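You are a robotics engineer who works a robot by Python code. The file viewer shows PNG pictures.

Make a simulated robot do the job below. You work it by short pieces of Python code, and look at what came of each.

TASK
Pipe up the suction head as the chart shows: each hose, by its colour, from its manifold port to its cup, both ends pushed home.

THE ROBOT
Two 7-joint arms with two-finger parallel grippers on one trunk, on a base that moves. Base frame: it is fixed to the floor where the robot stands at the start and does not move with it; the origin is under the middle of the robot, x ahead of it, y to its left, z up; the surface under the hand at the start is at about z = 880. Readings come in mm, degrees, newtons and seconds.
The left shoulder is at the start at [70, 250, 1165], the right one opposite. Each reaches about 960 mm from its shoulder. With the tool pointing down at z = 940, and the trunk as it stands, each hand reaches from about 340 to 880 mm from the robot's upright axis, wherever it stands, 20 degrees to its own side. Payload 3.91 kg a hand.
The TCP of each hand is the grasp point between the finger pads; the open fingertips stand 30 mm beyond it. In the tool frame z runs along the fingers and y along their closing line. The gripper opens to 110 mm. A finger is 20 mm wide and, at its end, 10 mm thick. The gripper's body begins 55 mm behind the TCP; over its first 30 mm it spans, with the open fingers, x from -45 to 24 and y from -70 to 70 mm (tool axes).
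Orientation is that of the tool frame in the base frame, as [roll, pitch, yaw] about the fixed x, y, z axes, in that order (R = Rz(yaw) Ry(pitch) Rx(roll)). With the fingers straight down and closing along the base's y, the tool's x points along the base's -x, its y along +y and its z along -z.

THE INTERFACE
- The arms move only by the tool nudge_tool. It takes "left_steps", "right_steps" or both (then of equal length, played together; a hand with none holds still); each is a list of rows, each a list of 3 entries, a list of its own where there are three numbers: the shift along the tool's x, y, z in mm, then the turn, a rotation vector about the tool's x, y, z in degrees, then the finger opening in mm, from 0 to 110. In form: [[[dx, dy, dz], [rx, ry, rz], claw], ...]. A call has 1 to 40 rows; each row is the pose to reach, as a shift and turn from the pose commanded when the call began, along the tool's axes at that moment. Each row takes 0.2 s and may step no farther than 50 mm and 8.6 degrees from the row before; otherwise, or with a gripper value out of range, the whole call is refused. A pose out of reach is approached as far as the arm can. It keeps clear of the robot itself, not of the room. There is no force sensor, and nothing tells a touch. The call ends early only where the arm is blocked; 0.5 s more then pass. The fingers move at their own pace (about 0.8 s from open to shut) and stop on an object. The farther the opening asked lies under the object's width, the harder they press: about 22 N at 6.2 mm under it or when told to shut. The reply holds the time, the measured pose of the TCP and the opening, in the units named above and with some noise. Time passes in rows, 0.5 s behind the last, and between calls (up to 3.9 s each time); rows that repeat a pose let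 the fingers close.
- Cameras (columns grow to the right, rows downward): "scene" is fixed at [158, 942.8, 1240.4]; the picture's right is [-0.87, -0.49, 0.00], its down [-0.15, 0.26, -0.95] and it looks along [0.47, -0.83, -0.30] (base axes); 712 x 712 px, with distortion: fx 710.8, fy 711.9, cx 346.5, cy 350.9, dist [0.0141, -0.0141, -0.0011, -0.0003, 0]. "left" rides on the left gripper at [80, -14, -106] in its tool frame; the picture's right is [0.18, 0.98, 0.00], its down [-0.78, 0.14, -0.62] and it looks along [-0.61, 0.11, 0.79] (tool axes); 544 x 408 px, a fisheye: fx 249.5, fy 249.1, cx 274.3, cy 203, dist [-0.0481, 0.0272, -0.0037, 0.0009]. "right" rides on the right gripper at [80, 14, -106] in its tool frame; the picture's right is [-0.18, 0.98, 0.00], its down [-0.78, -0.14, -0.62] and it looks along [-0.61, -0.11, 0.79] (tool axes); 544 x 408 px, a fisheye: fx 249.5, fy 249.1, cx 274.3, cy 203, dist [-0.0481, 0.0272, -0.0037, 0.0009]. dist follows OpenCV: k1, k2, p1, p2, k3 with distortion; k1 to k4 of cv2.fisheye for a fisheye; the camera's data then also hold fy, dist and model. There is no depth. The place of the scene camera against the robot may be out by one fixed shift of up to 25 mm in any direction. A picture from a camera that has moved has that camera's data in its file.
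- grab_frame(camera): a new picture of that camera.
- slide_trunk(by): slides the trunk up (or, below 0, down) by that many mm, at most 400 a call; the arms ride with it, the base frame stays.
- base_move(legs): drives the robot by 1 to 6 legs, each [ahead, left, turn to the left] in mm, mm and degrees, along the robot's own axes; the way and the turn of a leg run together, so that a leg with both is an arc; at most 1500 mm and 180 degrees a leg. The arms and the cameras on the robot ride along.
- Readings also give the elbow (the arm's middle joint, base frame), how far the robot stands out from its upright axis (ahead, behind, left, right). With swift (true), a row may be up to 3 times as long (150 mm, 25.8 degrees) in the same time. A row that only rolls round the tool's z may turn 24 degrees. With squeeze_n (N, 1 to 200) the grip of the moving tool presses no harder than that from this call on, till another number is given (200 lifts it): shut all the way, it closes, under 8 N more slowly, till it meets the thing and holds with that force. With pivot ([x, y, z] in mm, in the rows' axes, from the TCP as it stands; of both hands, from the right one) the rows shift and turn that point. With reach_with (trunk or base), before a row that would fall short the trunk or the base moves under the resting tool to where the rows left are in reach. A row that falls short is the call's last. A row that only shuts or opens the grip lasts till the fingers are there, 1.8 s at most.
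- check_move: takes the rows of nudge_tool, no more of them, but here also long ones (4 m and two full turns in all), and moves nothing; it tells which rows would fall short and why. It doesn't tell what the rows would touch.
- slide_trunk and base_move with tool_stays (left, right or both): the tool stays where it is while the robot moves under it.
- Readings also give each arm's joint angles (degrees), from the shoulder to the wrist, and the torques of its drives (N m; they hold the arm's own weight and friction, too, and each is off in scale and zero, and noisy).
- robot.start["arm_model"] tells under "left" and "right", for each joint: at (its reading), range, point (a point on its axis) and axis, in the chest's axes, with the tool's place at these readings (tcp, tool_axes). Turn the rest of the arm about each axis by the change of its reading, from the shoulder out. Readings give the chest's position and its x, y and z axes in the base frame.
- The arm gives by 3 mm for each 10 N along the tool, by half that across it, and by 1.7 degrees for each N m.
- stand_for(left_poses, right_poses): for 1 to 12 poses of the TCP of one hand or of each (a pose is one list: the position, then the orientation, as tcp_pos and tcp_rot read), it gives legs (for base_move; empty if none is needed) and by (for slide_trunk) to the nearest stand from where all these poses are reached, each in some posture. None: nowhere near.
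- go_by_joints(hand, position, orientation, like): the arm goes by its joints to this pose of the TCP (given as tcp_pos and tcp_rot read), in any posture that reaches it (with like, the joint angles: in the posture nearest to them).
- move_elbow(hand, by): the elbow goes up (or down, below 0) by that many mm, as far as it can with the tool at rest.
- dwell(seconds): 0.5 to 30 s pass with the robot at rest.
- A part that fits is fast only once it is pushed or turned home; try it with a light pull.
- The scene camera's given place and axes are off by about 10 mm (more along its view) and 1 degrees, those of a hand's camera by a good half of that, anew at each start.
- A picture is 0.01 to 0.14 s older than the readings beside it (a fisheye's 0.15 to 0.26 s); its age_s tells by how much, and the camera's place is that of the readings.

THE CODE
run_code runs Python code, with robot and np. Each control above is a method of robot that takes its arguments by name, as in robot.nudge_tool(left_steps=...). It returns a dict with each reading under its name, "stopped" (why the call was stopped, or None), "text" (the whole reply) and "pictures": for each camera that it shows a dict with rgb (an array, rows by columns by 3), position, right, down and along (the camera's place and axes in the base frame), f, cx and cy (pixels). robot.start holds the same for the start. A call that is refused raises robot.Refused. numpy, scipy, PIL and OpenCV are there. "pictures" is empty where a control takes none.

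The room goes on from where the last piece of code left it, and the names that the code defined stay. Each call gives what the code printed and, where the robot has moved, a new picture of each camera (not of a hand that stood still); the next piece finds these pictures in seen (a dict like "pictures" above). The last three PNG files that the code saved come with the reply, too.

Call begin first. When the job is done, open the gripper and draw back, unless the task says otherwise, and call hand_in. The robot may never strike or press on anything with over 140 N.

Request:
begin()

```text
The code runs in /workdir/runs/start0.
t: 0.0
left_tcp_pos: [575.3, 431.7, 1243.6]
left_tcp_rot: [-179.9, -0.2, -179.9]
left_finger_gap: 110.1
left_joint angles: [118.1, 57.9, -89.4, 84.6, 103.4, -115.3, 29.9]
left_joint torques: [19.92, -8.23, 9.36, -0.7, 0.23, -0.1, 0.24]
left_elbow: [274.1, 578.1, 1273.5]
right_tcp_pos: [499.3, -23.8, 1264.3]
right_tcp_rot: [-179.9, -0.1, 179.9]
right_finger_gap: 109.8
right_joint angles: [108.0, 17.4, -68.2, 92.6, -69.9, 115.2, -97.0]
right_joint torques: [16.58, -1.52, 12.01, -1.81, 0.07, 0.3, 0.22]
right_elbow: [436.3, -353.5, 1292.3]
trunk travel left (down, up): [-600.0, 340.0]
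robot x, y, heading: [-1.5, -2.1, 0.2]
stands out: [632.0, 290.0, 650.0, 428.0]
chest position: [5.4, 1.5, 1166.1]
chest axes: [[1.0, 0.0, -0.0039], [0.0, 1.0, -0.0014], [0.0039, 0.0014, 1.0]]
at 0 s; pictures: scene, right, left
```

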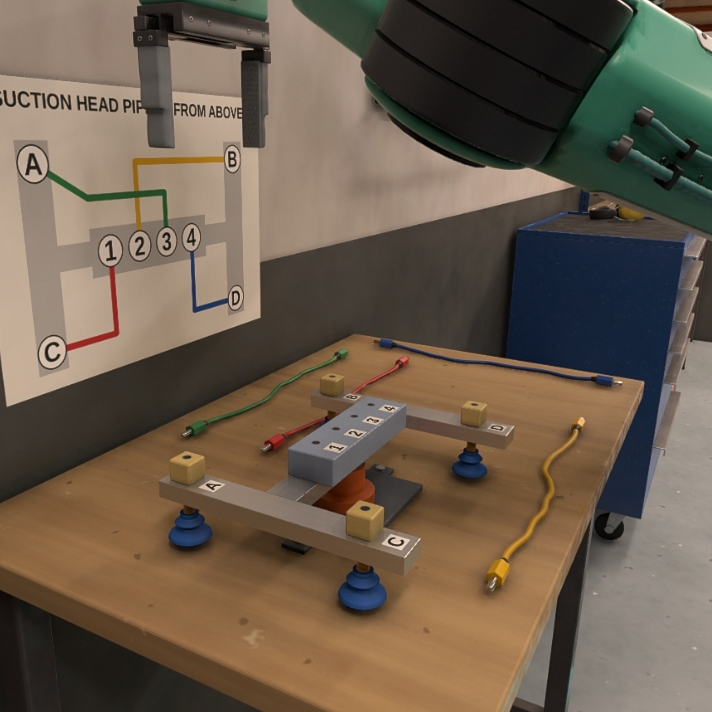

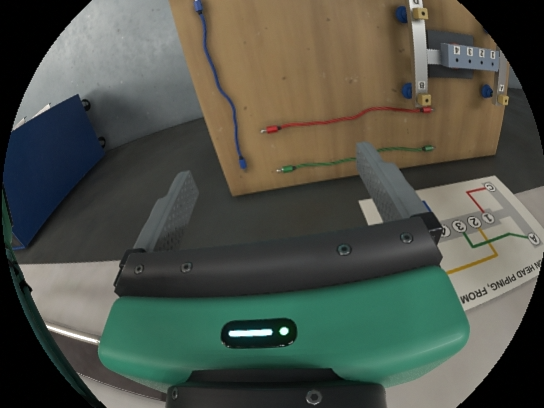

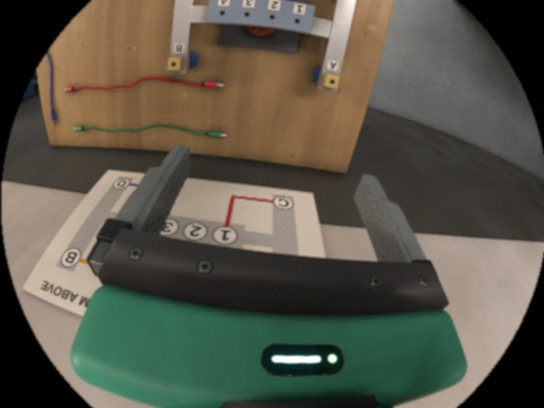

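```python
import cv2, numpy as np
from PIL import Image
s=robot.start
print(s.keys())
for k,p in s['pictures'].items():
    print(k,{a:(b if a!='rgb' else b.shape) for a,b in p.items()})
print(s['arm_model'])
def save(name,rgb,box=None,z=2):
    im=rgb
    if box is not None: im=rgb[box[1]:box[3],box[0]:box[2]]
    im=cv2.resize(im,None,fx=z,fy=z,interpolation=cv2.INTER_CUBIC)
    Image.fromarray(im).save(name)
save('a.png',s['pictures']['scene']['rgb'],(140,310,660,640),3)
save('b.png',s['pictures']['scene']['rgb'],(0,70,300,420),3)
```

```text
dict_keys(['stopped', 'text', 't', 'left_tcp_pos', 'left_tcp_rot', 'left_finger_gap', 'left_joint angles', 'left_joint torques', 'left_elbow', 'right_tcp_pos', 'right_tcp_rot', 'right_finger_gap', 'right_joint angles', 'right_joint torques', 'right_elbow', 'trunk travel left (down, up)', 'robot x, y, heading', 'stands out', 'chest position', 'chest axes', 'pictures', 'arm_model'])
scene {'position': array([ 158. ,  942.8, 1240.4]), 'right': array([-0.8702, -0.4928,  0.    ]), 'down': array([-0.1462,  0.2581, -0.955 ]), 'along': array([ 0.4706, -0.831 , -0.2966]), 'f': 710.8, 'cx': 346.5, 'cy': 350.9, 'fy': 711.9, 'dist': array([ 0.0141, -0.0141, -0.0011, -0.0003,  0.    ]), 'model': 'radial', 'age_s': 0.086, 'rgb': (712, 712, 3)}
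right {'position': array([ 419.7,   -8.5, 1369.1]), 'right': array([ 0.1767,  0.9843, -0.0022]), 'down': array([ 0.777 , -0.1382,  0.6141]), 'along': array([ 0.6042, -0.1102, -0.7893]), 'f': 249.5, 'cx': 274.3, 'cy': 203.0, 'fy': 249.1, 'dist': array([-0.0481,  0.0272, -0.0037,  0.0009]), 'model': 'fisheye', 'age_s': 0.205, 'rgb': (408, 544, 3)}
left {'position': array([ 494.9,  418.6, 1348.5]), 'right': array([-0.1786,  0.9839, -0.0011]), 'down': array([0.7765, 0.1417, 0.614 ]), 'along': array([ 0.6042,  0.1088, -0.7893]), 'f': 249.5, 'cx': 274.3, 'cy': 203.0, 'fy': 249.1, 'dist': array([-0.0481,  0.0272, -0.0037,  0.0009]), 'model': 'fisheye', 'age_s': 0.184, 'rgb': (408, 544, 3)}
{'left': {'at': [118.11, 57.93, -89.41, 84.64, 103.42, -115.32, 29.87], 'range': [[-66.0, 170.0], [-23.0, 147.0], [-147.0, 147.0], [2.0, 144.0], [-164.0, 164.0], [-115.0, 115.0], [-172.0, 172.0]], 'point': [[65.4, 172.8, 0.8], [65.4, 248.4, 0.9], [121.5, 350.1, 31.3], [267.2, 576.6, 110.4], [367.6, 541.2, 165.9], [564.2, 427.9, 274.6], [564.6, 428.0, 219.6]], 'axis': [[0.0, -1.0, -0.0014], [-0.4746, -0.0012, 0.8802], [-0.4674, -0.847, -0.2532], [0.4822, -0.0042, -0.8761], [-0.7814, 0.4501, -0.4323], [-0.4973, -0.8676, -0.0045], [-0.0066, -0.0014, 1.0]], 'slides': [False, False, False, False, False, False, False], 'tcp': [565.5, 428.2, 84.6], 'tool_axes': [[-1.0, -0.001, -0.0066], [-0.001, 1.0, 0.0014], [0.0066, 0.0014, -1.0]]}, 'right': {'at': [107.99, 17.44, -68.18, 92.57, -69.88, 115.16, -97.02], 'range': [[-66.0, 170.0], [-23.0, 147.0], [-147.0, 147.0], [2.0, 144.0], [-164.0, 164.0], [-115.0, 115.0], [-172.0, 172.0]], 'point': [[65.4, -176.0, 0.4], [65.4, -251.6, 0.3], [174.2, -287.6, 36.0], [430.9, -353.9, 128.2], [461.8, -252.9, 185.1], [488.8, -27.0, 292.7], [489.2, -26.9, 237.7]], 'axis':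 [[0.0, -1.0, -0.0014], [0.3125, 0.0013, -0.9499], [0.9062, -0.3002, 0.2977], [-0.396, -0.3558, 0.8465], [0.1073, 0.8976, 0.4275], [-0.9925, 0.1219, -0.0067], [0.0069, 0.0017, -1.0]], 'slides': [False, False, False, False, False, False, False], 'tcp': [490.1, -26.7, 102.7], 'tool_axes': [[-1.0, -0.0003, -0.0069], [-0.0004, 1.0, 0.0017], [0.0069, 0.0017, -1.0]]}}
at 0 s; pictures: a.png, b.png
```

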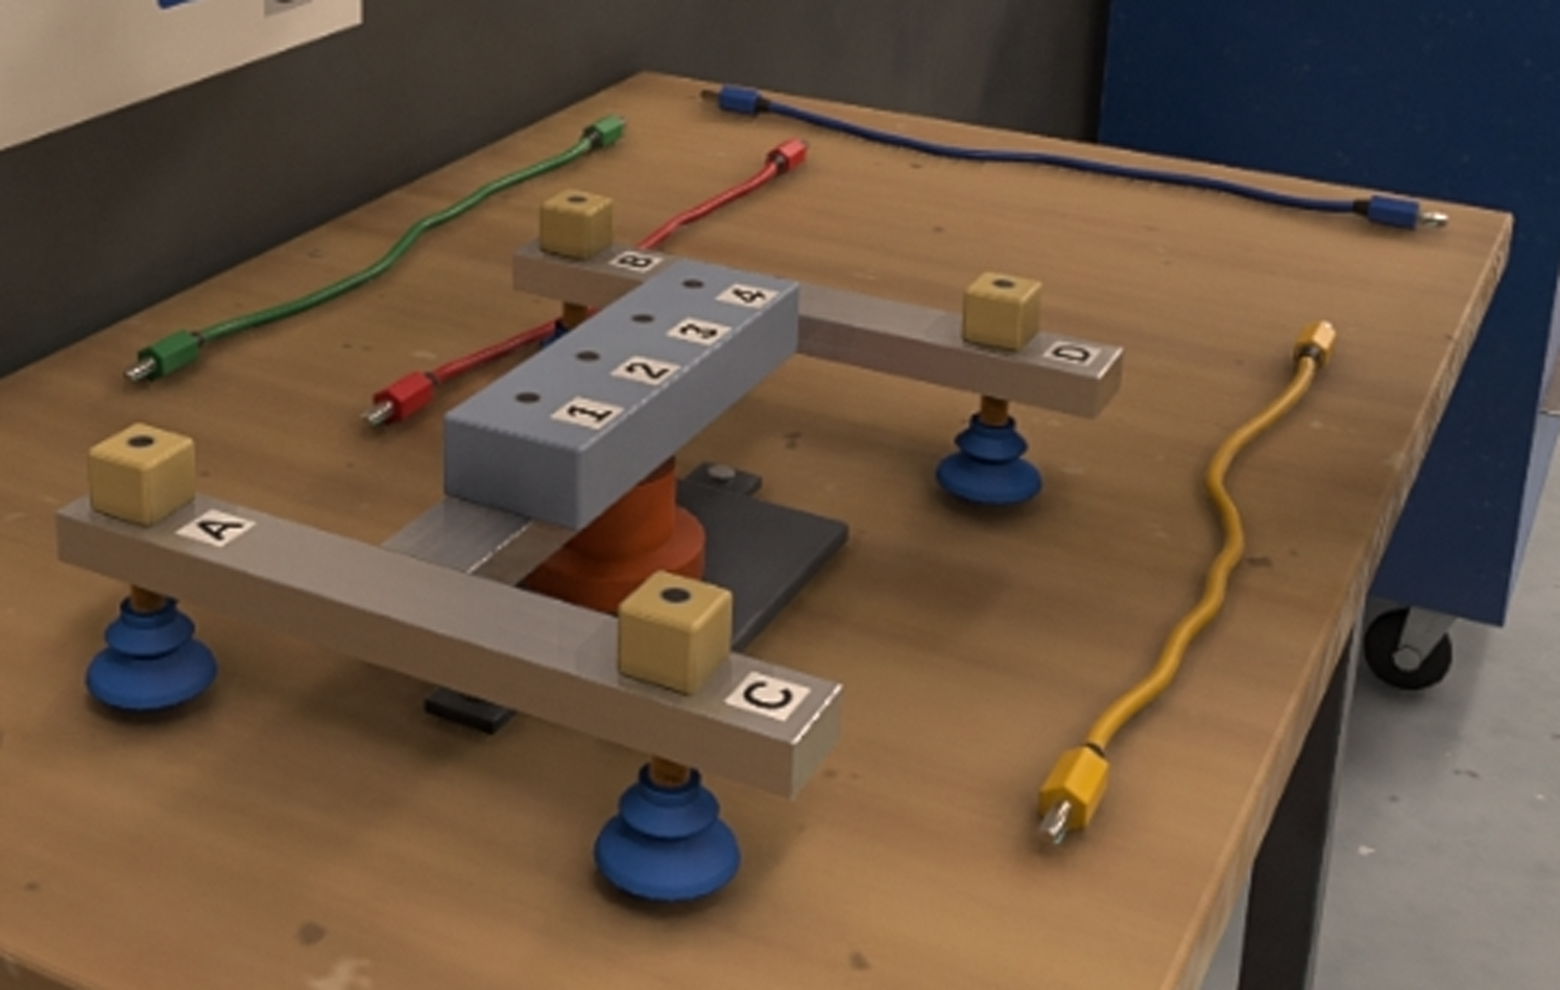

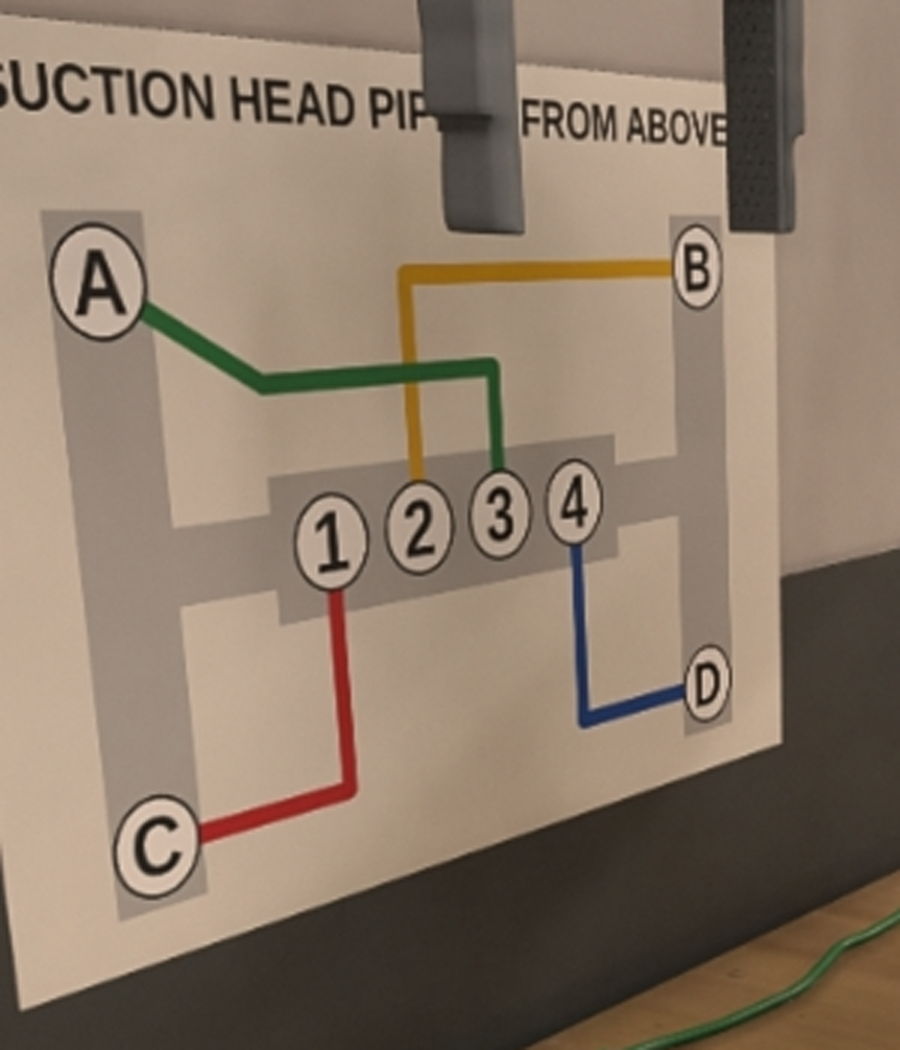

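```python
from scipy.spatial.transform import Rotation as Rot
from scipy.optimize import least_squares
np.set_printoptions(precision=2,suppress=True,linewidth=160)
def Kof(p): return np.array([[p['f'],0,p['cx']],[0,p['fy'],p['cy']],[0,0,1.]])
def Rc(p):
    M=np.stack([p['right'],p['down'],p['along']],1)
    U,_,Vt=np.linalg.svd(M); return U@Vt
def undist(p,uv):
    uv=np.array(uv,float).reshape(-1,1,2)
    if p['model']=='fisheye': n=cv2.fisheye.undistortPoints(uv,Kof(p),np.array(p['dist'],float))
    else: n=cv2.undistortPoints(uv,Kof(p),np.array(p['dist'],float))
    n=n.reshape(-1,2); d=np.c_[n,np.ones(len(n))]; return d/np.linalg.norm(d,axis=1)[:,None]
def ray(p,uv): return (Rc(p)@undist(p,uv)[0])
def projc(p,X):
    X=np.atleast_2d(X)
    if p['model']=='fisheye':
        r=np.hypot(X[:,0],X[:,1]); th=np.arctan2(r,X[:,2]); k=p['dist']
        td=th*(1+k[0]*th**2+k[1]*th**4+k[2]*th**6+k[3]*th**8); sc=td/np.maximum(r,1e-9)
        return np.c_[p['f']*X[:,0]*sc+p['cx'],p['fy']*X[:,1]*sc+p['cy']]
    u,_=cv2.projectPoints(X.reshape(-1,1,3).astype(float),np.zeros(3),np.zeros(3),Kof(p),np.array(p['dist'],float)); return u.reshape(-1,2)
def proj(p,X):
    X=np.atleast_2d(np.array(X,float)); return projc(p,(X-p['position'])@Rc(p))
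def onz(p,uv,z):
    d=ray(p,uv); return p['position']+d*(z-p['position'][2])/d[2]
def tri(obs):
    A=np.zeros((3,3));b=np.zeros(3)
    for p,uv in obs:
        d=ray(p,uv);M=np.eye(3)-np.outer(d,d);A+=M;b+=M@p['position']
    X=np.linalg.solve(A,b); return X,[proj(p,X)[0]-uv for p,uv in obs]
P0=s['pictures']
sc,L,R_=P0['scene'],P0['left'],P0['right']
print('A',tri([(sc,(187,457)),(L,(331,81))]))
print('B',tri([(sc,(332,376)),(L,(174,64)),(R_,(425,100))]))
print('D',tri([(sc,(474,404)),(R_,(421,13))]))
print('1',tri([(sc,(315.5,442.5)),(L,(298,20)),(R_,(493,62))]))
print('4',tri([(sc,(371,404.5)),(L,(222,13)),(R_,(456,61))]))
print('green1',tri([(sc,(196,429)),(L,(214,134)),(R_,(429,148))]))
print('green2',tri([(sc,(342,354)),(L,(80,128)),(R_,(286,169))]))
print('red1',tri([(sc,(274,442)),(L,(210,84)),(R_,(427,110))]))
print('red2',tri([(sc,(403,361)),(L,(70,89)),(R_,(272,129))]))
print('blue1',tri([(sc,(386,343)),(L,(54,116)),(R_,(242,163))]))
print('blue2',tri([(sc,(604,381)),(R_,(198,5))]))
for n,uv in dict(y1=(498,571),y2=(579,423),c1=(358,334),c2=(643,381),e1=(512,711),e2=(0,503),e3=(0,565)).items(): print(n,onz(sc,uv,885))
save('a.png',L['rgb'],None,2);save('b.png',R_['rgb'],None,2)
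```

```text
A (array([545.85, 519.35, 969.15]), [array([10.46,  1.66]), array([2.41, 5.17])])
B (array([550.69, 263.44, 958.62]), [array([8.59, 5.97]), array([-1.7,  2.1]), array([3.44, 3.88])])
D (array([382.87, 253.05, 958.79]), [array([6.96, 1.08]), array([1.52, 3.87])])
1 (array([458.75, 443.94, 967.04]), [array([13.28,  7.09]), array([-1.4 ,  2.04]), array([3.35, 4.45])])
4 (array([464.49, 332.59, 965.45]), [array([8.47, 4.95]), array([-2.21,  2.78]), array([3.22, 2.55])])
green1 (array([699.7 , 333.33, 886.04]), [array([10.11,  5.65]), array([0.99, 1.38]), array([1.84, 3.98])])
green2 (array([708.76, -30.43, 882.99]), [array([4.7 , 2.74]), array([-0.27,  0.72]), array([1.8 , 2.73])])
red1 (array([597.24, 315.1 , 886.19]), [array([10.32,  4.61]), array([0.39, 2.14]), array([2.1 , 3.46])])
red2 (array([605.1 , -44.53, 886.  ]), [array([4.5 , 1.34]), array([0.1 , 0.66]), array([1.5 , 2.38])])
blue1 (array([ 674.62, -125.05,  884.01]), [array([4.59, 1.69]), array([0.1 , 0.59]), array([1.6 , 2.61])])
blue2 (array([ 314.02, -132.6 ,  879.15]), [array([ 3.64, -0.59]), array([1.32, 2.05])])
y1 [302.19 428.58 885.  ]
y2 [312.89  70.11 885.  ]
c1 [ 754.76 -153.58  885.  ]
c2 [ 265.53 -138.14  885.  ]
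e1 [246.68 570.97 885.  ]
e2 [770.48 561.85 885.  ]
e3 [675.6  629.69 885.  ]
at 0 s; pictures: a.png, b.png
```

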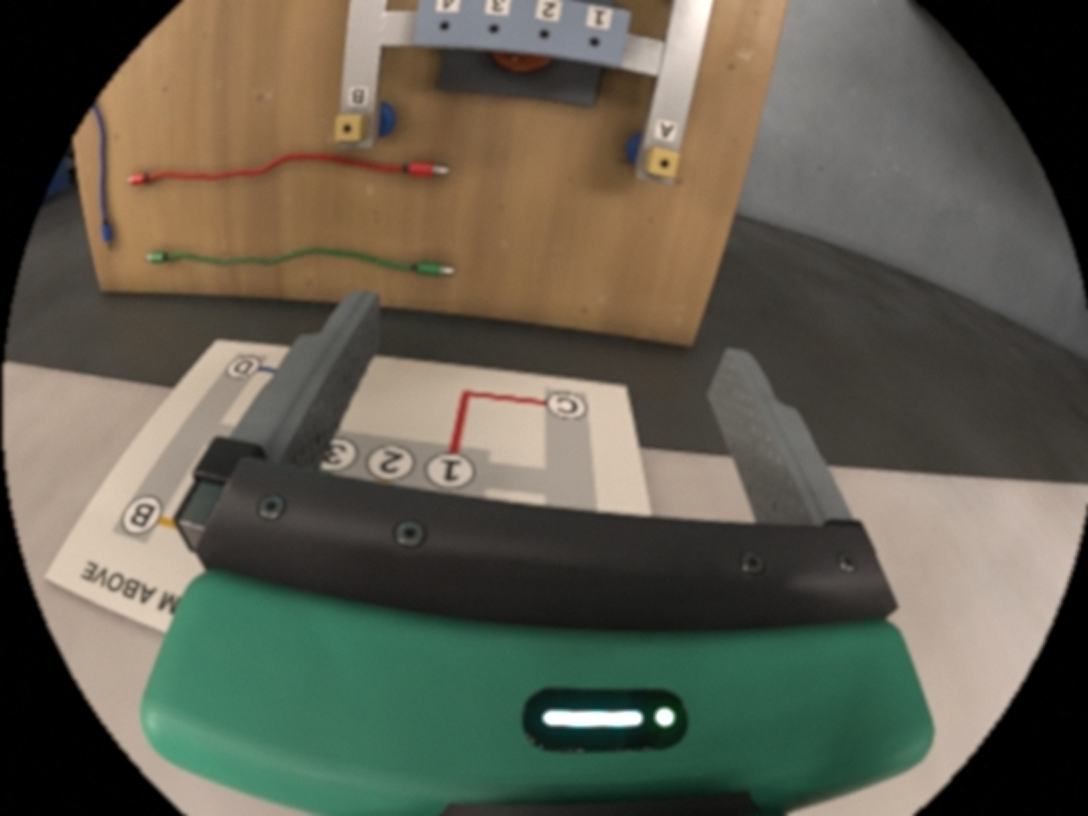

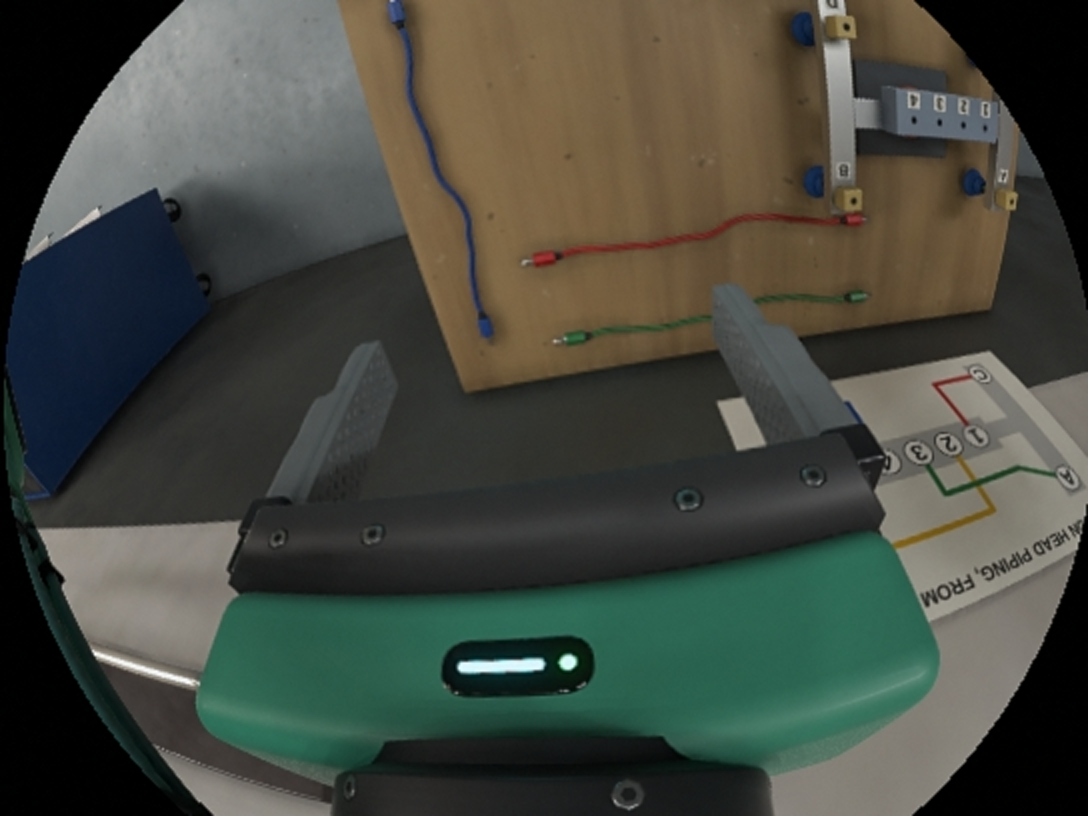

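```python
print('chartC',tri([(sc,(52,352)),(L,(283,203)),(R_,(490,187))]))
print('chart1',tri([(sc,(110,250)),(L,(225,235)),(R_,(488,218))]))
print('chartB',tri([(sc,(232,159)),(L,(71,257))]))
print('corner',tri([(sc,(358,334)),(L,(51,145)),(R_,(233,196))]))
rs=[robot.dwell(seconds=0.5) for i in range(5)]
for r in rs: print(r['t'],r['left_tcp_pos'],r['left_tcp_rot'],r['right_tcp_pos'],r['right_tcp_rot'],r['robot x, y, heading'],r['left_joint torques'])
g=robot.grab_frame(camera='left'); print(g.keys(), g['text'])
```

```text
chartC (array([ 754.74,  480.72, 1009.57]), [array([11.26, 12.35]), array([0.02, 1.43]), array([2.93, 4.69])])
chart1 (array([ 755.72,  393.87, 1102.49]), [array([ 8.09, 11.6 ]), array([-0.09,  1.49]), array([3.03, 4.82])])
chartB (array([ 751.52,  186.81, 1202.42]), [array([2.93, 1.17]), array([1.41, 2.51])])
corner (array([ 762.38, -173.8 ,  877.3 ]), [array([1.6 , 0.84]), array([ 0.17, -0.52]), array([0.61, 1.81])])
0.5 [574.8, 432.1, 1243.2] [-179.9, -0.2, -179.9] [498.9, -23.4, 1264.6] [-179.9, -0.1, 179.9] [-1.5, -2.1, 0.2] [19.66, -8.09, 9.49, -0.69, 0.23, -0.07, 0.25]
1.0 [574.9, 432.0, 1243.3] [-179.9, -0.2, -179.9] [498.9, -23.4, 1264.6] [-179.9, -0.1, 179.9] [-1.5, -2.1, 0.2] [19.89, -8.36, 9.33, -0.62, 0.26, -0.1, 0.24]
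1.5 [574.9, 432.0, 1243.3] [-179.9, -0.2, -179.9] [498.9, -23.5, 1264.5] [-179.9, -0.1, 179.9] [-1.5, -2.1, 0.2] [19.84, -8.21, 9.42, -0.68, 0.26, -0.09, 0.24]
2.0 [574.9, 432.0, 1243.3] [-179.9, -0.2, -179.9] [498.9, -23.5, 1264.5] [-179.9, -0.1, 179.9] [-1.5, -2.1, 0.2] [19.7, -8.1, 9.37, -0.65, 0.25, -0.09, 0.23]
2.5 [574.9, 432.0, 1243.3] [-179.9, -0.2, -179.9] [498.9, -23.5, 1264.5] [-179.9, -0.1, 179.9] [-1.5, -2.1, 0.2] [19.75, -7.94, 9.32, -0.64, 0.25, -0.11, 0.23]
dict_keys(['stopped', 'text', 'taken', 'pictures']) taken
at 3 s; pictures: scene
```

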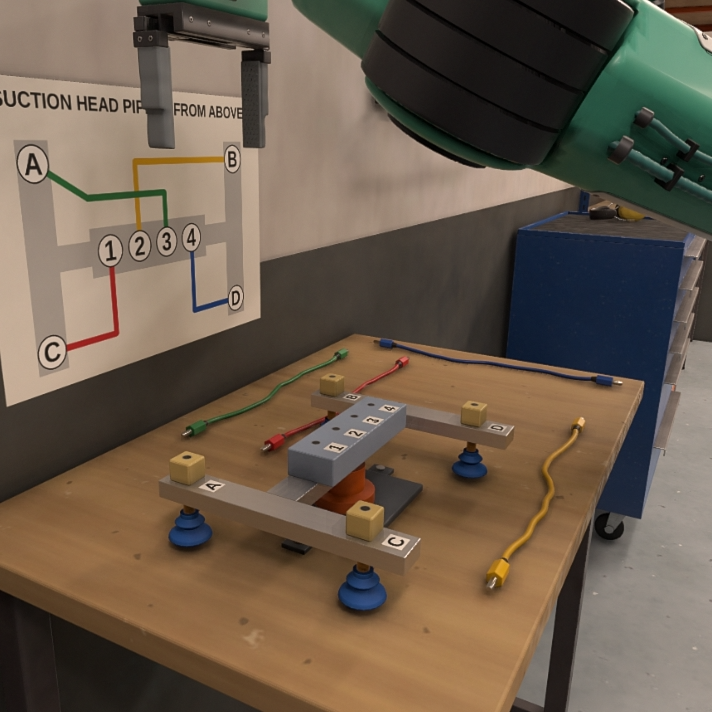

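```python
from scipy.spatial.transform import Slerp
ST={'r':rs[-1]}
GRIP={'left':110.,'right':110.}
def upd(r):
    if 'left_tcp_pos' in r: ST['r']=r
    if r.get('stopped'): print('STOPPED:',r['stopped'])
    return r
def pose(h,r=None):
    r=r or ST['r']; return np.array(r[h+'_tcp_pos'],float),Rot.from_euler('xyz',r[h+'_tcp_rot'],degrees=True).as_matrix()
def eul(R): return Rot.from_matrix(R).as_euler('xyz',degrees=True)
def rv(R): return Rot.from_matrix(R).as_rotvec(degrees=True)
def RV(v): return Rot.from_rotvec(np.array(v,float),degrees=True).as_matrix()
def Rz(a): return RV([0,0,a])
def toolR(yaw,tilt):
    # tool z leans by tilt from straight down towards heading yaw; tilt 0, yaw 0 = start pose
    return Rz(yaw)@RV([0,-tilt,0])@np.diag([-1.,1,-1])
def interp(a,b,t):
    return a[0]+(b[0]-a[0])*t, a[1]@RV(rv(a[1].T@b[1])*t)
def rows_of(h,ps,grip=None,start=None):
    p0,R0=start or pose(h); g=GRIP[h] if grip is None else grip
    return [[(R0.T@(p-p0)).round(3).tolist(),rv(R0.T@R).round(3).tolist(),float(g)] for p,R in ps]
def nsteps(a,b,v,w): return max(np.linalg.norm(b[0]-a[0])/v,np.linalg.norm(rv(a[1].T@b[1]))/w)
def plan(tg,v=25,w=5):
    # tg: {hand:[poses]} equal length lists
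    cur={h:pose(h) for h in tg}; out={h:[] for h in tg}
    for i in range(len(next(iter(tg.values())))):
        n=max(1,int(np.ceil(max(nsteps(cur[h],tg[h][i],v,w) for h in tg))))
        for h in tg:
            out[h]+= [interp(cur[h],tg[h][i],(k+1)/n) for k in range(n)]; cur[h]=tg[h][i]
    return out
def norm_t(x):
    if isinstance(x,tuple): x=[x]
    return [(np.array(p,float),R) for p,R in x]
def move(left=None,right=None,v=25,w=5,hold=1,**kw):
    tg={h:norm_t(x) for h,x in (('left',left),('right',right)) if x is not None}
    pl=plan(tg,v,w); n=len(next(iter(pl.values())))
    for h in pl: pl[h]+=[pl[h][-1]]*hold
    n+=hold
    for i in range(0,n,40):
        r=upd(robot.nudge_tool(**{h+'_steps':rows_of(h,pl[h][i:i+40]) for h in pl},**kw))
        if r['stopped']: print(r['text']); break
    for h in tg:
        p,R=pose(h); e=p-tg[h][-1][0]; er=rv(R@tg[h][-1][1].T)
        if np.linalg.norm(e)>1.5 or np.linalg.norm(er)>1: print('  ',h,'err',e,er)
    return r
def chk(left=None,right=None):
    tg={h:norm_t(x) for h,x in (('left',left),('right',right)) if x is not None}
    r=robot.check_move(**{h+'_steps':rows_of(h,tg[h]) for h in tg}); print(r['text']); return r
def grip(left=None,right=None,n=2,**kw):
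    a={}
    for h,g in (('left',left),('right',right)):
        if g is not None: GRIP[h]=float(g); a[h+'_steps']=[[[0,0,0],[0,0,0],float(g)]]*n
    r=upd(robot.nudge_tool(**a,**kw)); print('gap',r['left_finger_gap'],r['right_finger_gap']); return r
def stat():
    r=ST['r']
    for h in('left','right'): print(h,r[h+'_tcp_pos'],r[h+'_tcp_rot'],'gap',r[h+'_finger_gap'],'q',r[h+'_joint angles'],'elb',r[h+'_elbow'])
    print('base',r['robot x, y, heading'],'chest',r['chest position'],'out',r['stands out'],'t',r['t'])
def snap(c):
    p=dict(robot.grab_frame(camera=c)['pictures'][c]); p['cam']=c
    p['poses']={h:pose(h) for h in('left','right')}; return p
print(toolR(0,0),toolR(0,30))
chk(left=([520,430,1200],toolR(0,-35)),right=([480,-60,1200],toolR(0,-35)))
chk(left=([520,430,1200],toolR(80,30)),right=([480,-60,1200],toolR(-80,30)))
```

```text
[[-1.  0.  0.]
 [ 0.  1.  0.]
 [ 0.  0. -1.]] [[-0.87  0.    0.5 ]
 [ 0.    1.    0.  ]
 [-0.5   0.   -0.87]]
every row is in reach
every row is in reach
at 3 s; pictures: scene
```

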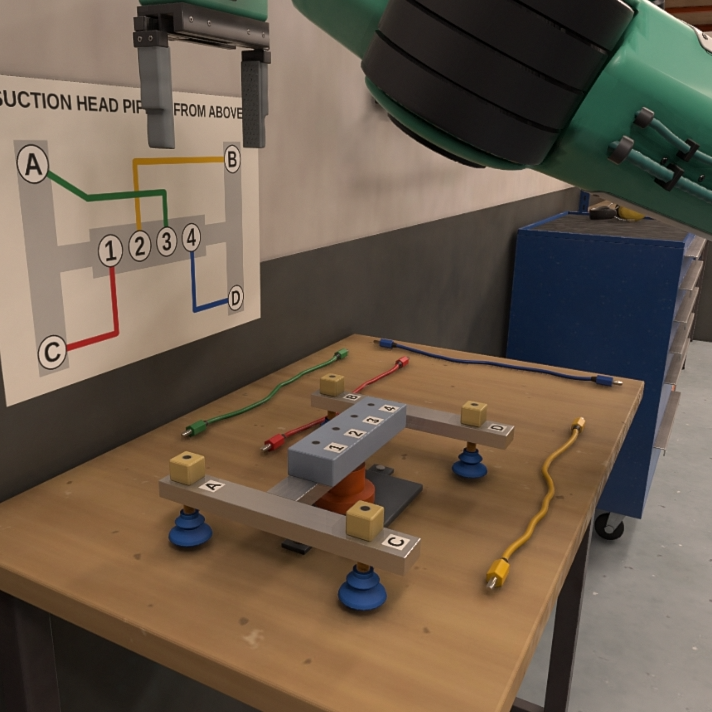

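```python
chk(left=([480,500,1200],toolR(105,35)),right=([450,-120,1200],toolR(-105,35)))
r=move(left=([480,500,1200],toolR(105,35)),right=([450,-120,1200],toolR(-105,35)));stat()
```

```text
every row is in reach
   left err [ 0.6 -2.5  1.6] [ 0.06 -0.24  0.03]
   right err [ 1.  -0.2 -1.6] [-0.   0.   0.3]
left [480.6, 497.5, 1201.6] [-179.7, 35.0, -74.8] gap 110.1 q [151.8, 58.6, -139.4, 106.1, 93.7, -115.4, 133.7] elb [187.7, 590.1, 1347.1]
right [451.0, -120.2, 1198.4] [-180.0, 35.0, 75.3] gap 109.8 q [143.5, 13.8, -123.3, 104.2, -46.4, 103.6, -10.2] elb [311.4, -328.7, 1472.4]
base [-1.5, -2.1, 0.2] chest [2.9, 2.2, 1163.4] out [565.0, 290.0, 672.0, 402.0] t 8.3
at 8 s; pictures: scene, right, left
```

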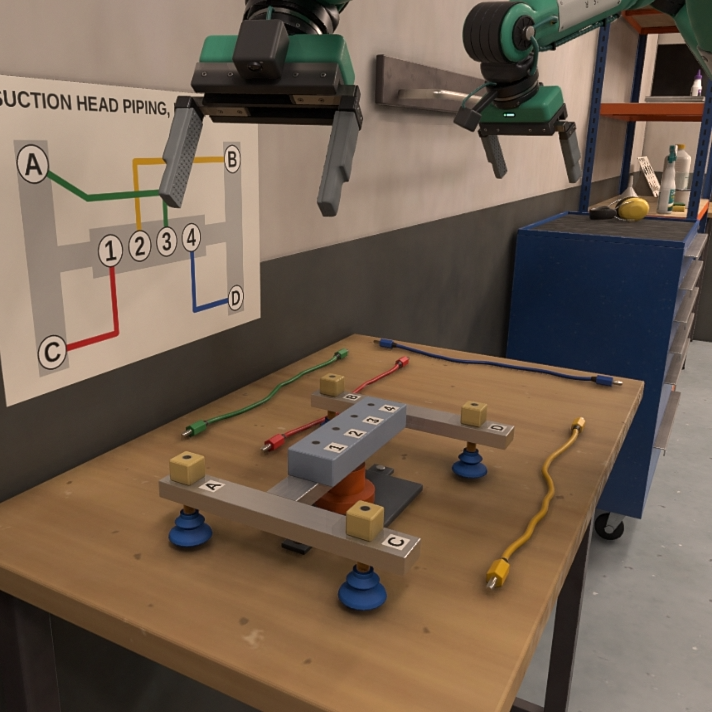

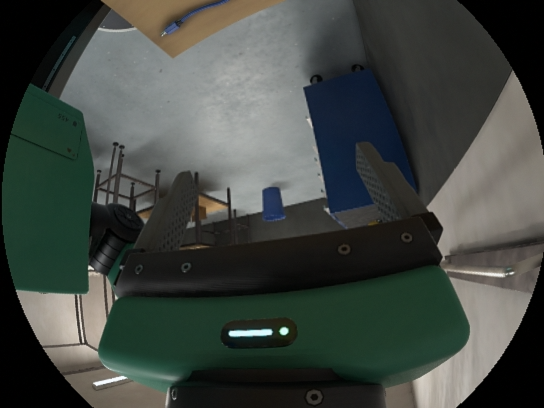

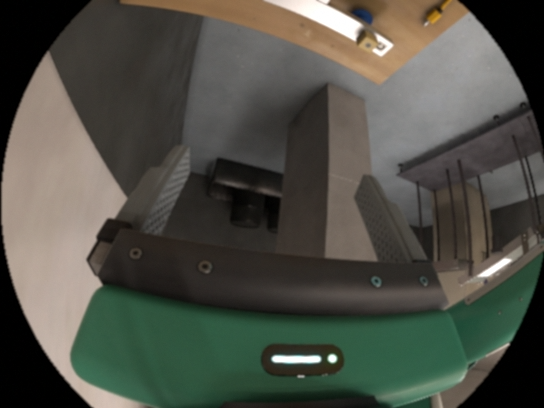

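```python
l,r_=seen['left'],seen['right']
for uv in [(328,83),(365,98),(290,125),(402,168),(497,118),(205,15),(185,110)]: print('L',uv,onz(l,uv,0))
for uv in [(316,76),(358,66),(272,188),(122,145),(158,172),(356,10),(368,60)]: print('R',uv,onz(r_,uv,0))
chk(left=([430,520,1150],toolR(165,25)))
r=move(left=([430,520,1150],toolR(140,25)));stat()
```

```text
L (328, 83) [-147.47 1367.24    0.  ]
L (365, 98) [-444.98 1333.28    0.  ]
L (290, 125) [-158.02 1963.48    0.  ]
L (402, 168) [-1516.97  1900.8      0.  ]
L (497, 118) [-1437.46   661.86     0.  ]
L (205, 15) [ 734.   1191.99   -0.  ]
L (185, 110) [ 723.55 2182.34    0.  ]
R (316, 76) [  408.77 -1247.29     0.  ]
R (358, 66) [  710.98 -1257.43     0.  ]
R (272, 188) [ -702.86 -3035.1      0.  ]
R (122, 145) [-1372.34 -1046.26     0.  ]
R (158, 172) [-1542.48 -1698.15     0.  ]
R (356, 10) [ 775.87 -797.04    0.  ]
R (368, 60) [  788.75 -1221.35     0.  ]
left hand would fall short: row 1 (row 1: joint 3, 6 at its end (1 is at the shoulder); short by 39.0 mm and 31.0 degrees; another posture of the arm reaches the last pose; with reach_with the robot looks for a place from which the rows are in reach)
   left err [ 7.3 -2.2  5.8] [ 0.94  0.77 -4.69]
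left [437.3, 517.8, 1155.8] [-179.8, 26.2, -44.6] gap 110.1 q [155.8, 66.0, -146.2, 105.5, 104.4, -115.8, 160.9] elb [155.6, 610.0, 1312.0]
right [450.5, -120.1, 1198.6] [-180.0, 35.0, 75.3] gap 109.8 q [143.6, 13.9, -123.3, 104.3, -46.3, 103.7, -10.2] elb [313.5, -329.4, 1472.0]
base [-1.5, -2.1, 0.2] chest [3.0, 2.6, 1163.2] out [564.0, 290.0, 696.0, 402.0] t 10.6
at 11 s; pictures: scene, left
```

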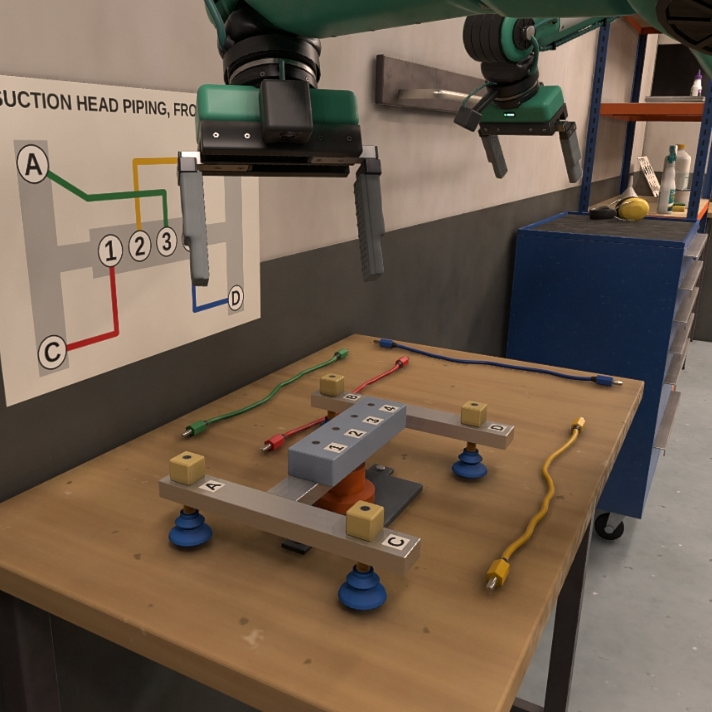

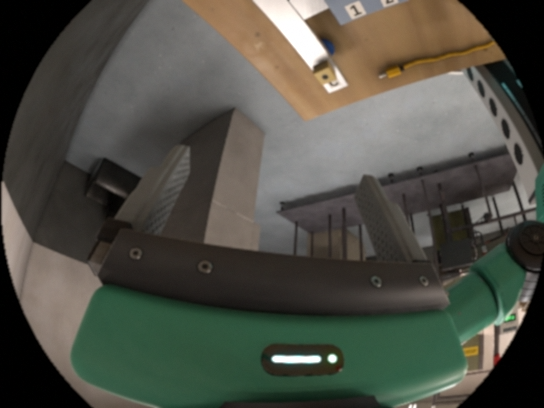

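```python
r=move(left=([480,430,1150],toolR(0,0)),right=([480,-60,1150],toolR(0,0)))
r=upd(robot.base_move(legs=[[-200,0,0],[0,250,0]]));print(r['text'])
```

```text
t: 20.0
left_tcp_pos: [278.0, 673.1, 1151.6]
left_tcp_rot: [179.8, 0.1, -179.7]
left_finger_gap: 110.1
left_joint angles: [141.0, 71.2, -122.9, 109.9, 109.2, -99.9, 35.8]
left_joint torques: [13.29, -13.16, 9.24, -2.29, 0.14, -0.19, 0.23]
left_elbow: [-30.4, 867.7, 1272.7]
right_tcp_pos: [281.4, 182.1, 1151.0]
right_tcp_rot: [179.8, 0.0, -179.9]
right_finger_gap: 109.8
right_joint angles: [120.7, 28.4, -98.6, 109.0, -62.7, 87.5, -101.8]
right_joint torques: [15.1, -4.88, 12.79, -2.62, 0.15, 0.27, 0.25]
right_elbow: [186.1, -177.6, 1347.6]
trunk travel left (down, up): [-601.0, 339.0]
robot x, y, heading: [-202.6, 244.1, 0.1]
stands out: [534.0, 290.0, 702.0, 494.0]
chest position: [-196.3, 244.4, 1167.3]
chest axes: [[1.0, 0.0045, -0.0033], [-0.0045, 1.0, 0.0006], [0.0033, -0.0006, 1.0]]
at 20 s; pictures: scene, right, left
```

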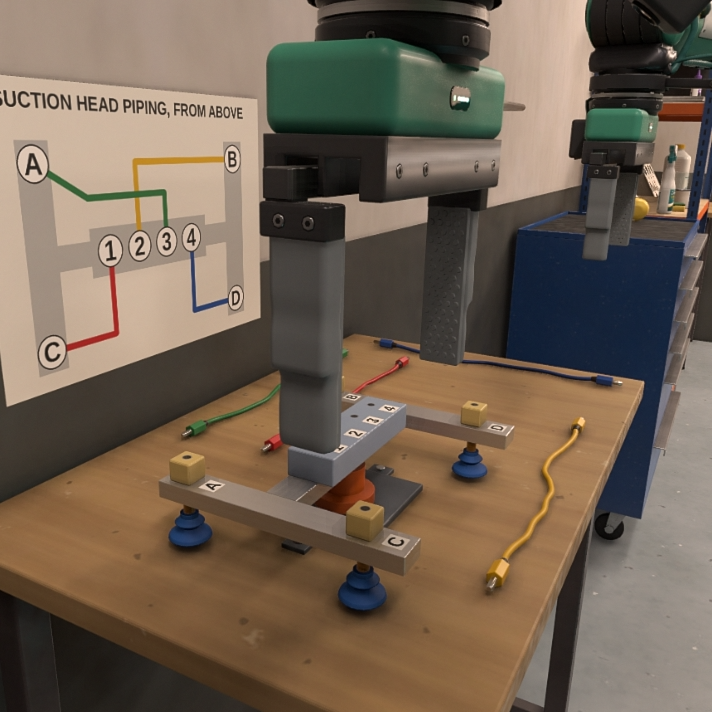

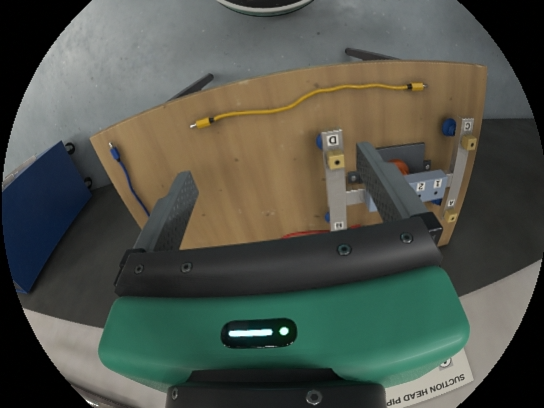

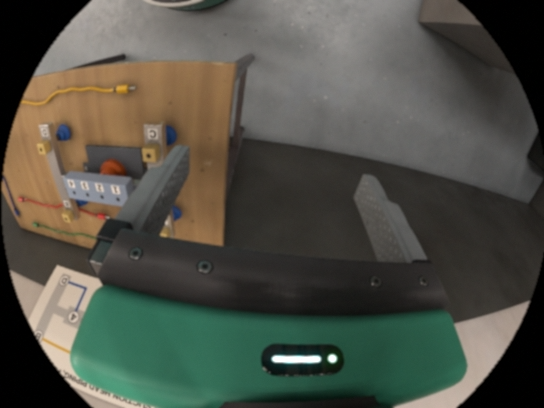

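```python
VL=[];VR=[]
r=move(left=([450,420,1110],toolR(0,-10)),right=([400,-20,1120],toolR(0,-10)))
VR.append(snap('right'))
for p,y,t in [([510,400,1090],0,-15),([500,360,1060],-45,-10),([465,350,1080],-90,-10),([465,430,1030],-90,30),([450,420,1020],-45,35),([430,390,1020],0,35),([490,420,1070],40,-5)]:
    r=move(left=(p,toolR(y,t)),hold=3)
    VL.append(snap('left'))
def sheet(name,ps,cols=3,z=1,box=None):
    ims=[p['rgb'] if isinstance(p,dict) else p for p in ps]
    if box: ims=[i[box[1]:box[3],box[0]:box[2]] for i in ims]
    ims=[cv2.resize(i,None,fx=z,fy=z,interpolation=cv2.INTER_CUBIC) for i in ims]
    while len(ims)%cols: ims.append(np.zeros_like(ims[0]))
    Image.fromarray(np.vstack([np.hstack(ims[i:i+cols]) for i in range(0,len(ims),cols)])).save(name)
sheet('a.png',VL,3,1,(0,0,544,290));stat()
```

```text
left err [ 0.5  3.2 -2.5] [ 0.1  -0.   -0.02]
   right err [-0.6  3.6 -0.9] [-0.2  -0.2  -0.17]
   left err [-1.4  2.1  1.6] [0.  0.1 0. ]
   left err [-0.1 -2.   0.4] [-0.2   0.1  -0.28]
   left err [-1.9  1.4  1.6] [-0.   -0.35  0.2 ]
   left err [ 0.1  0.7 -2.4] [ 0.   0.2 -0.2]
   left err [-1.3  0.8  1.2] [-0.15 -0.13  0.32]
left [488.7, 420.8, 1071.2] [-179.8, -5.0, -139.7] gap 110.1 q [107.7, 28.5, -105.4, 74.2, 111.6, -88.2, 83.2] elb [215.5, 671.7, 1271.0]
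right [400.1, -16.5, 1121.1] [-179.8, -9.8, 179.8] gap 109.8 q [114.0, 43.4, -104.0, 89.9, -66.0, 99.8, -134.0] elb [152.8, -264.8, 1285.3]
base [-202.6, 244.1, 0.1] chest [-194.4, 244.5, 1166.6] out [761.0, 290.0, 506.0, 592.0] t 42.5
at 43 s; pictures: scene, right, left, a.png
```

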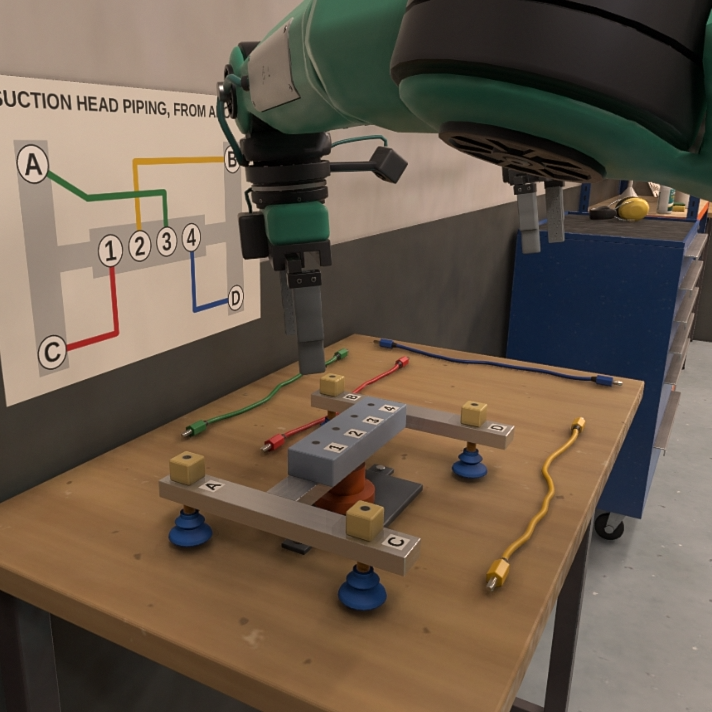

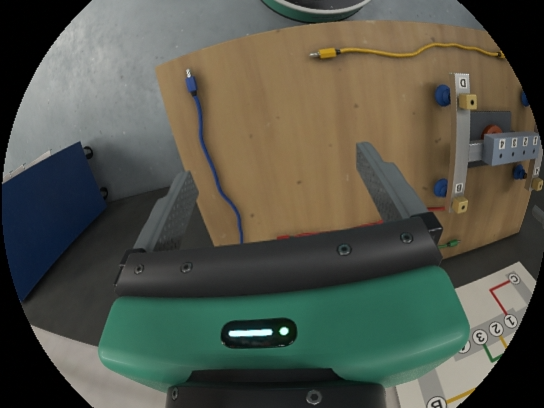

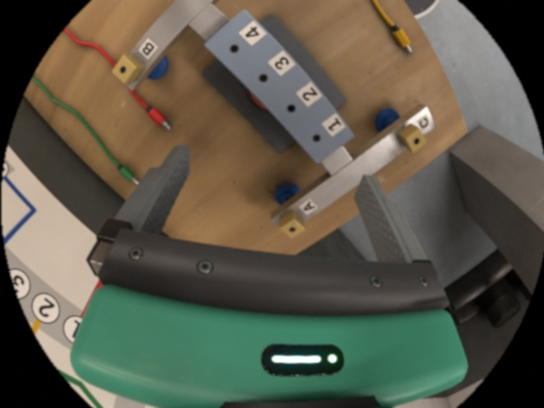

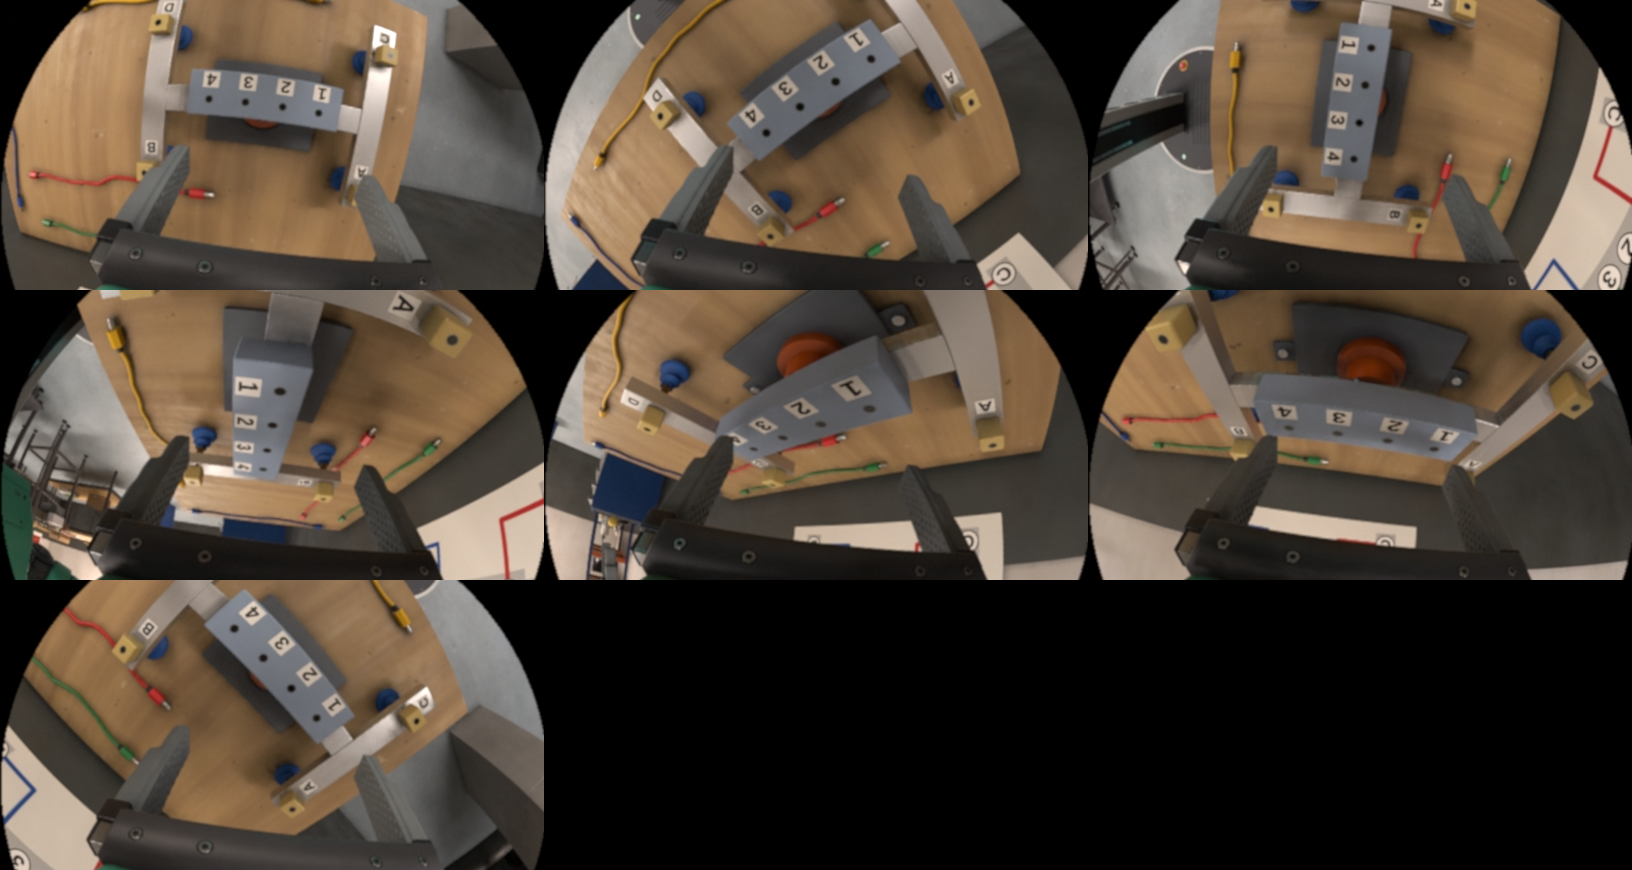

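```python
r=move(left=([480,690,1130],toolR(-30,0)))
r=move(right=([470,250,1110],toolR(0,-10)))
for p,y,t in [([510,370,1090],0,-15),([500,410,1060],45,-10),([465,420,1080],90,-10),([465,340,1030],90,30),([450,350,1025],45,30),([440,380,1030],10,25),([490,340,1070],-25,-5)]:
    r=move(right=(p,toolR(y,t)),hold=3)
    VR.append(snap('right'))
sheet('a.png',VR,3,1,(0,0,544,290));stat()
```

```text
left err [ 2.9 -1.  -1. ] [-0.07  0.27  0.  ]
   right err [-1.1 -0.8 -1.9] [ 0.1   0.2  -0.12]
   right err [ -5.4 -16.4   5.8] [ 0.1  -0.9   0.47]
   right err [  3.9 -54.7  32.9] [ -1.26   3.58 -42.05]
   right err [ 26.1 -49.2   9.7] [ -1.85   2.22 -63.16]
   right err [14.3 17.  38.1] [-23.71  15.4  -38.41]
   right err [ 0.6 -1.6 -0.8] [-0.03  0.4   0.15]
   right err [0.  1.6 1.5] [ 0.22  0.23 -0.11]
left [481.4, 690.9, 1130.0] [-179.8, -0.2, 150.0] gap 110.1 q [112.0, 49.2, -102.2, 69.0, 101.5, -99.4, -11.1] elb [124.4, 785.2, 1259.4]
right [490.0, 341.6, 1071.5] [179.9, -5.3, 154.9] gap 109.8 q [93.8, -5.4, -77.1, 47.5, -90.6, 102.6, -100.9] elb [265.2, 55.4, 1192.2]
base [-202.6, 244.0, 0.1] chest [-194.4, 246.9, 1159.9] out [764.0, 290.0, 617.0, 313.0] t 63.3
at 63 s; pictures: scene, right, left, a.png
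```

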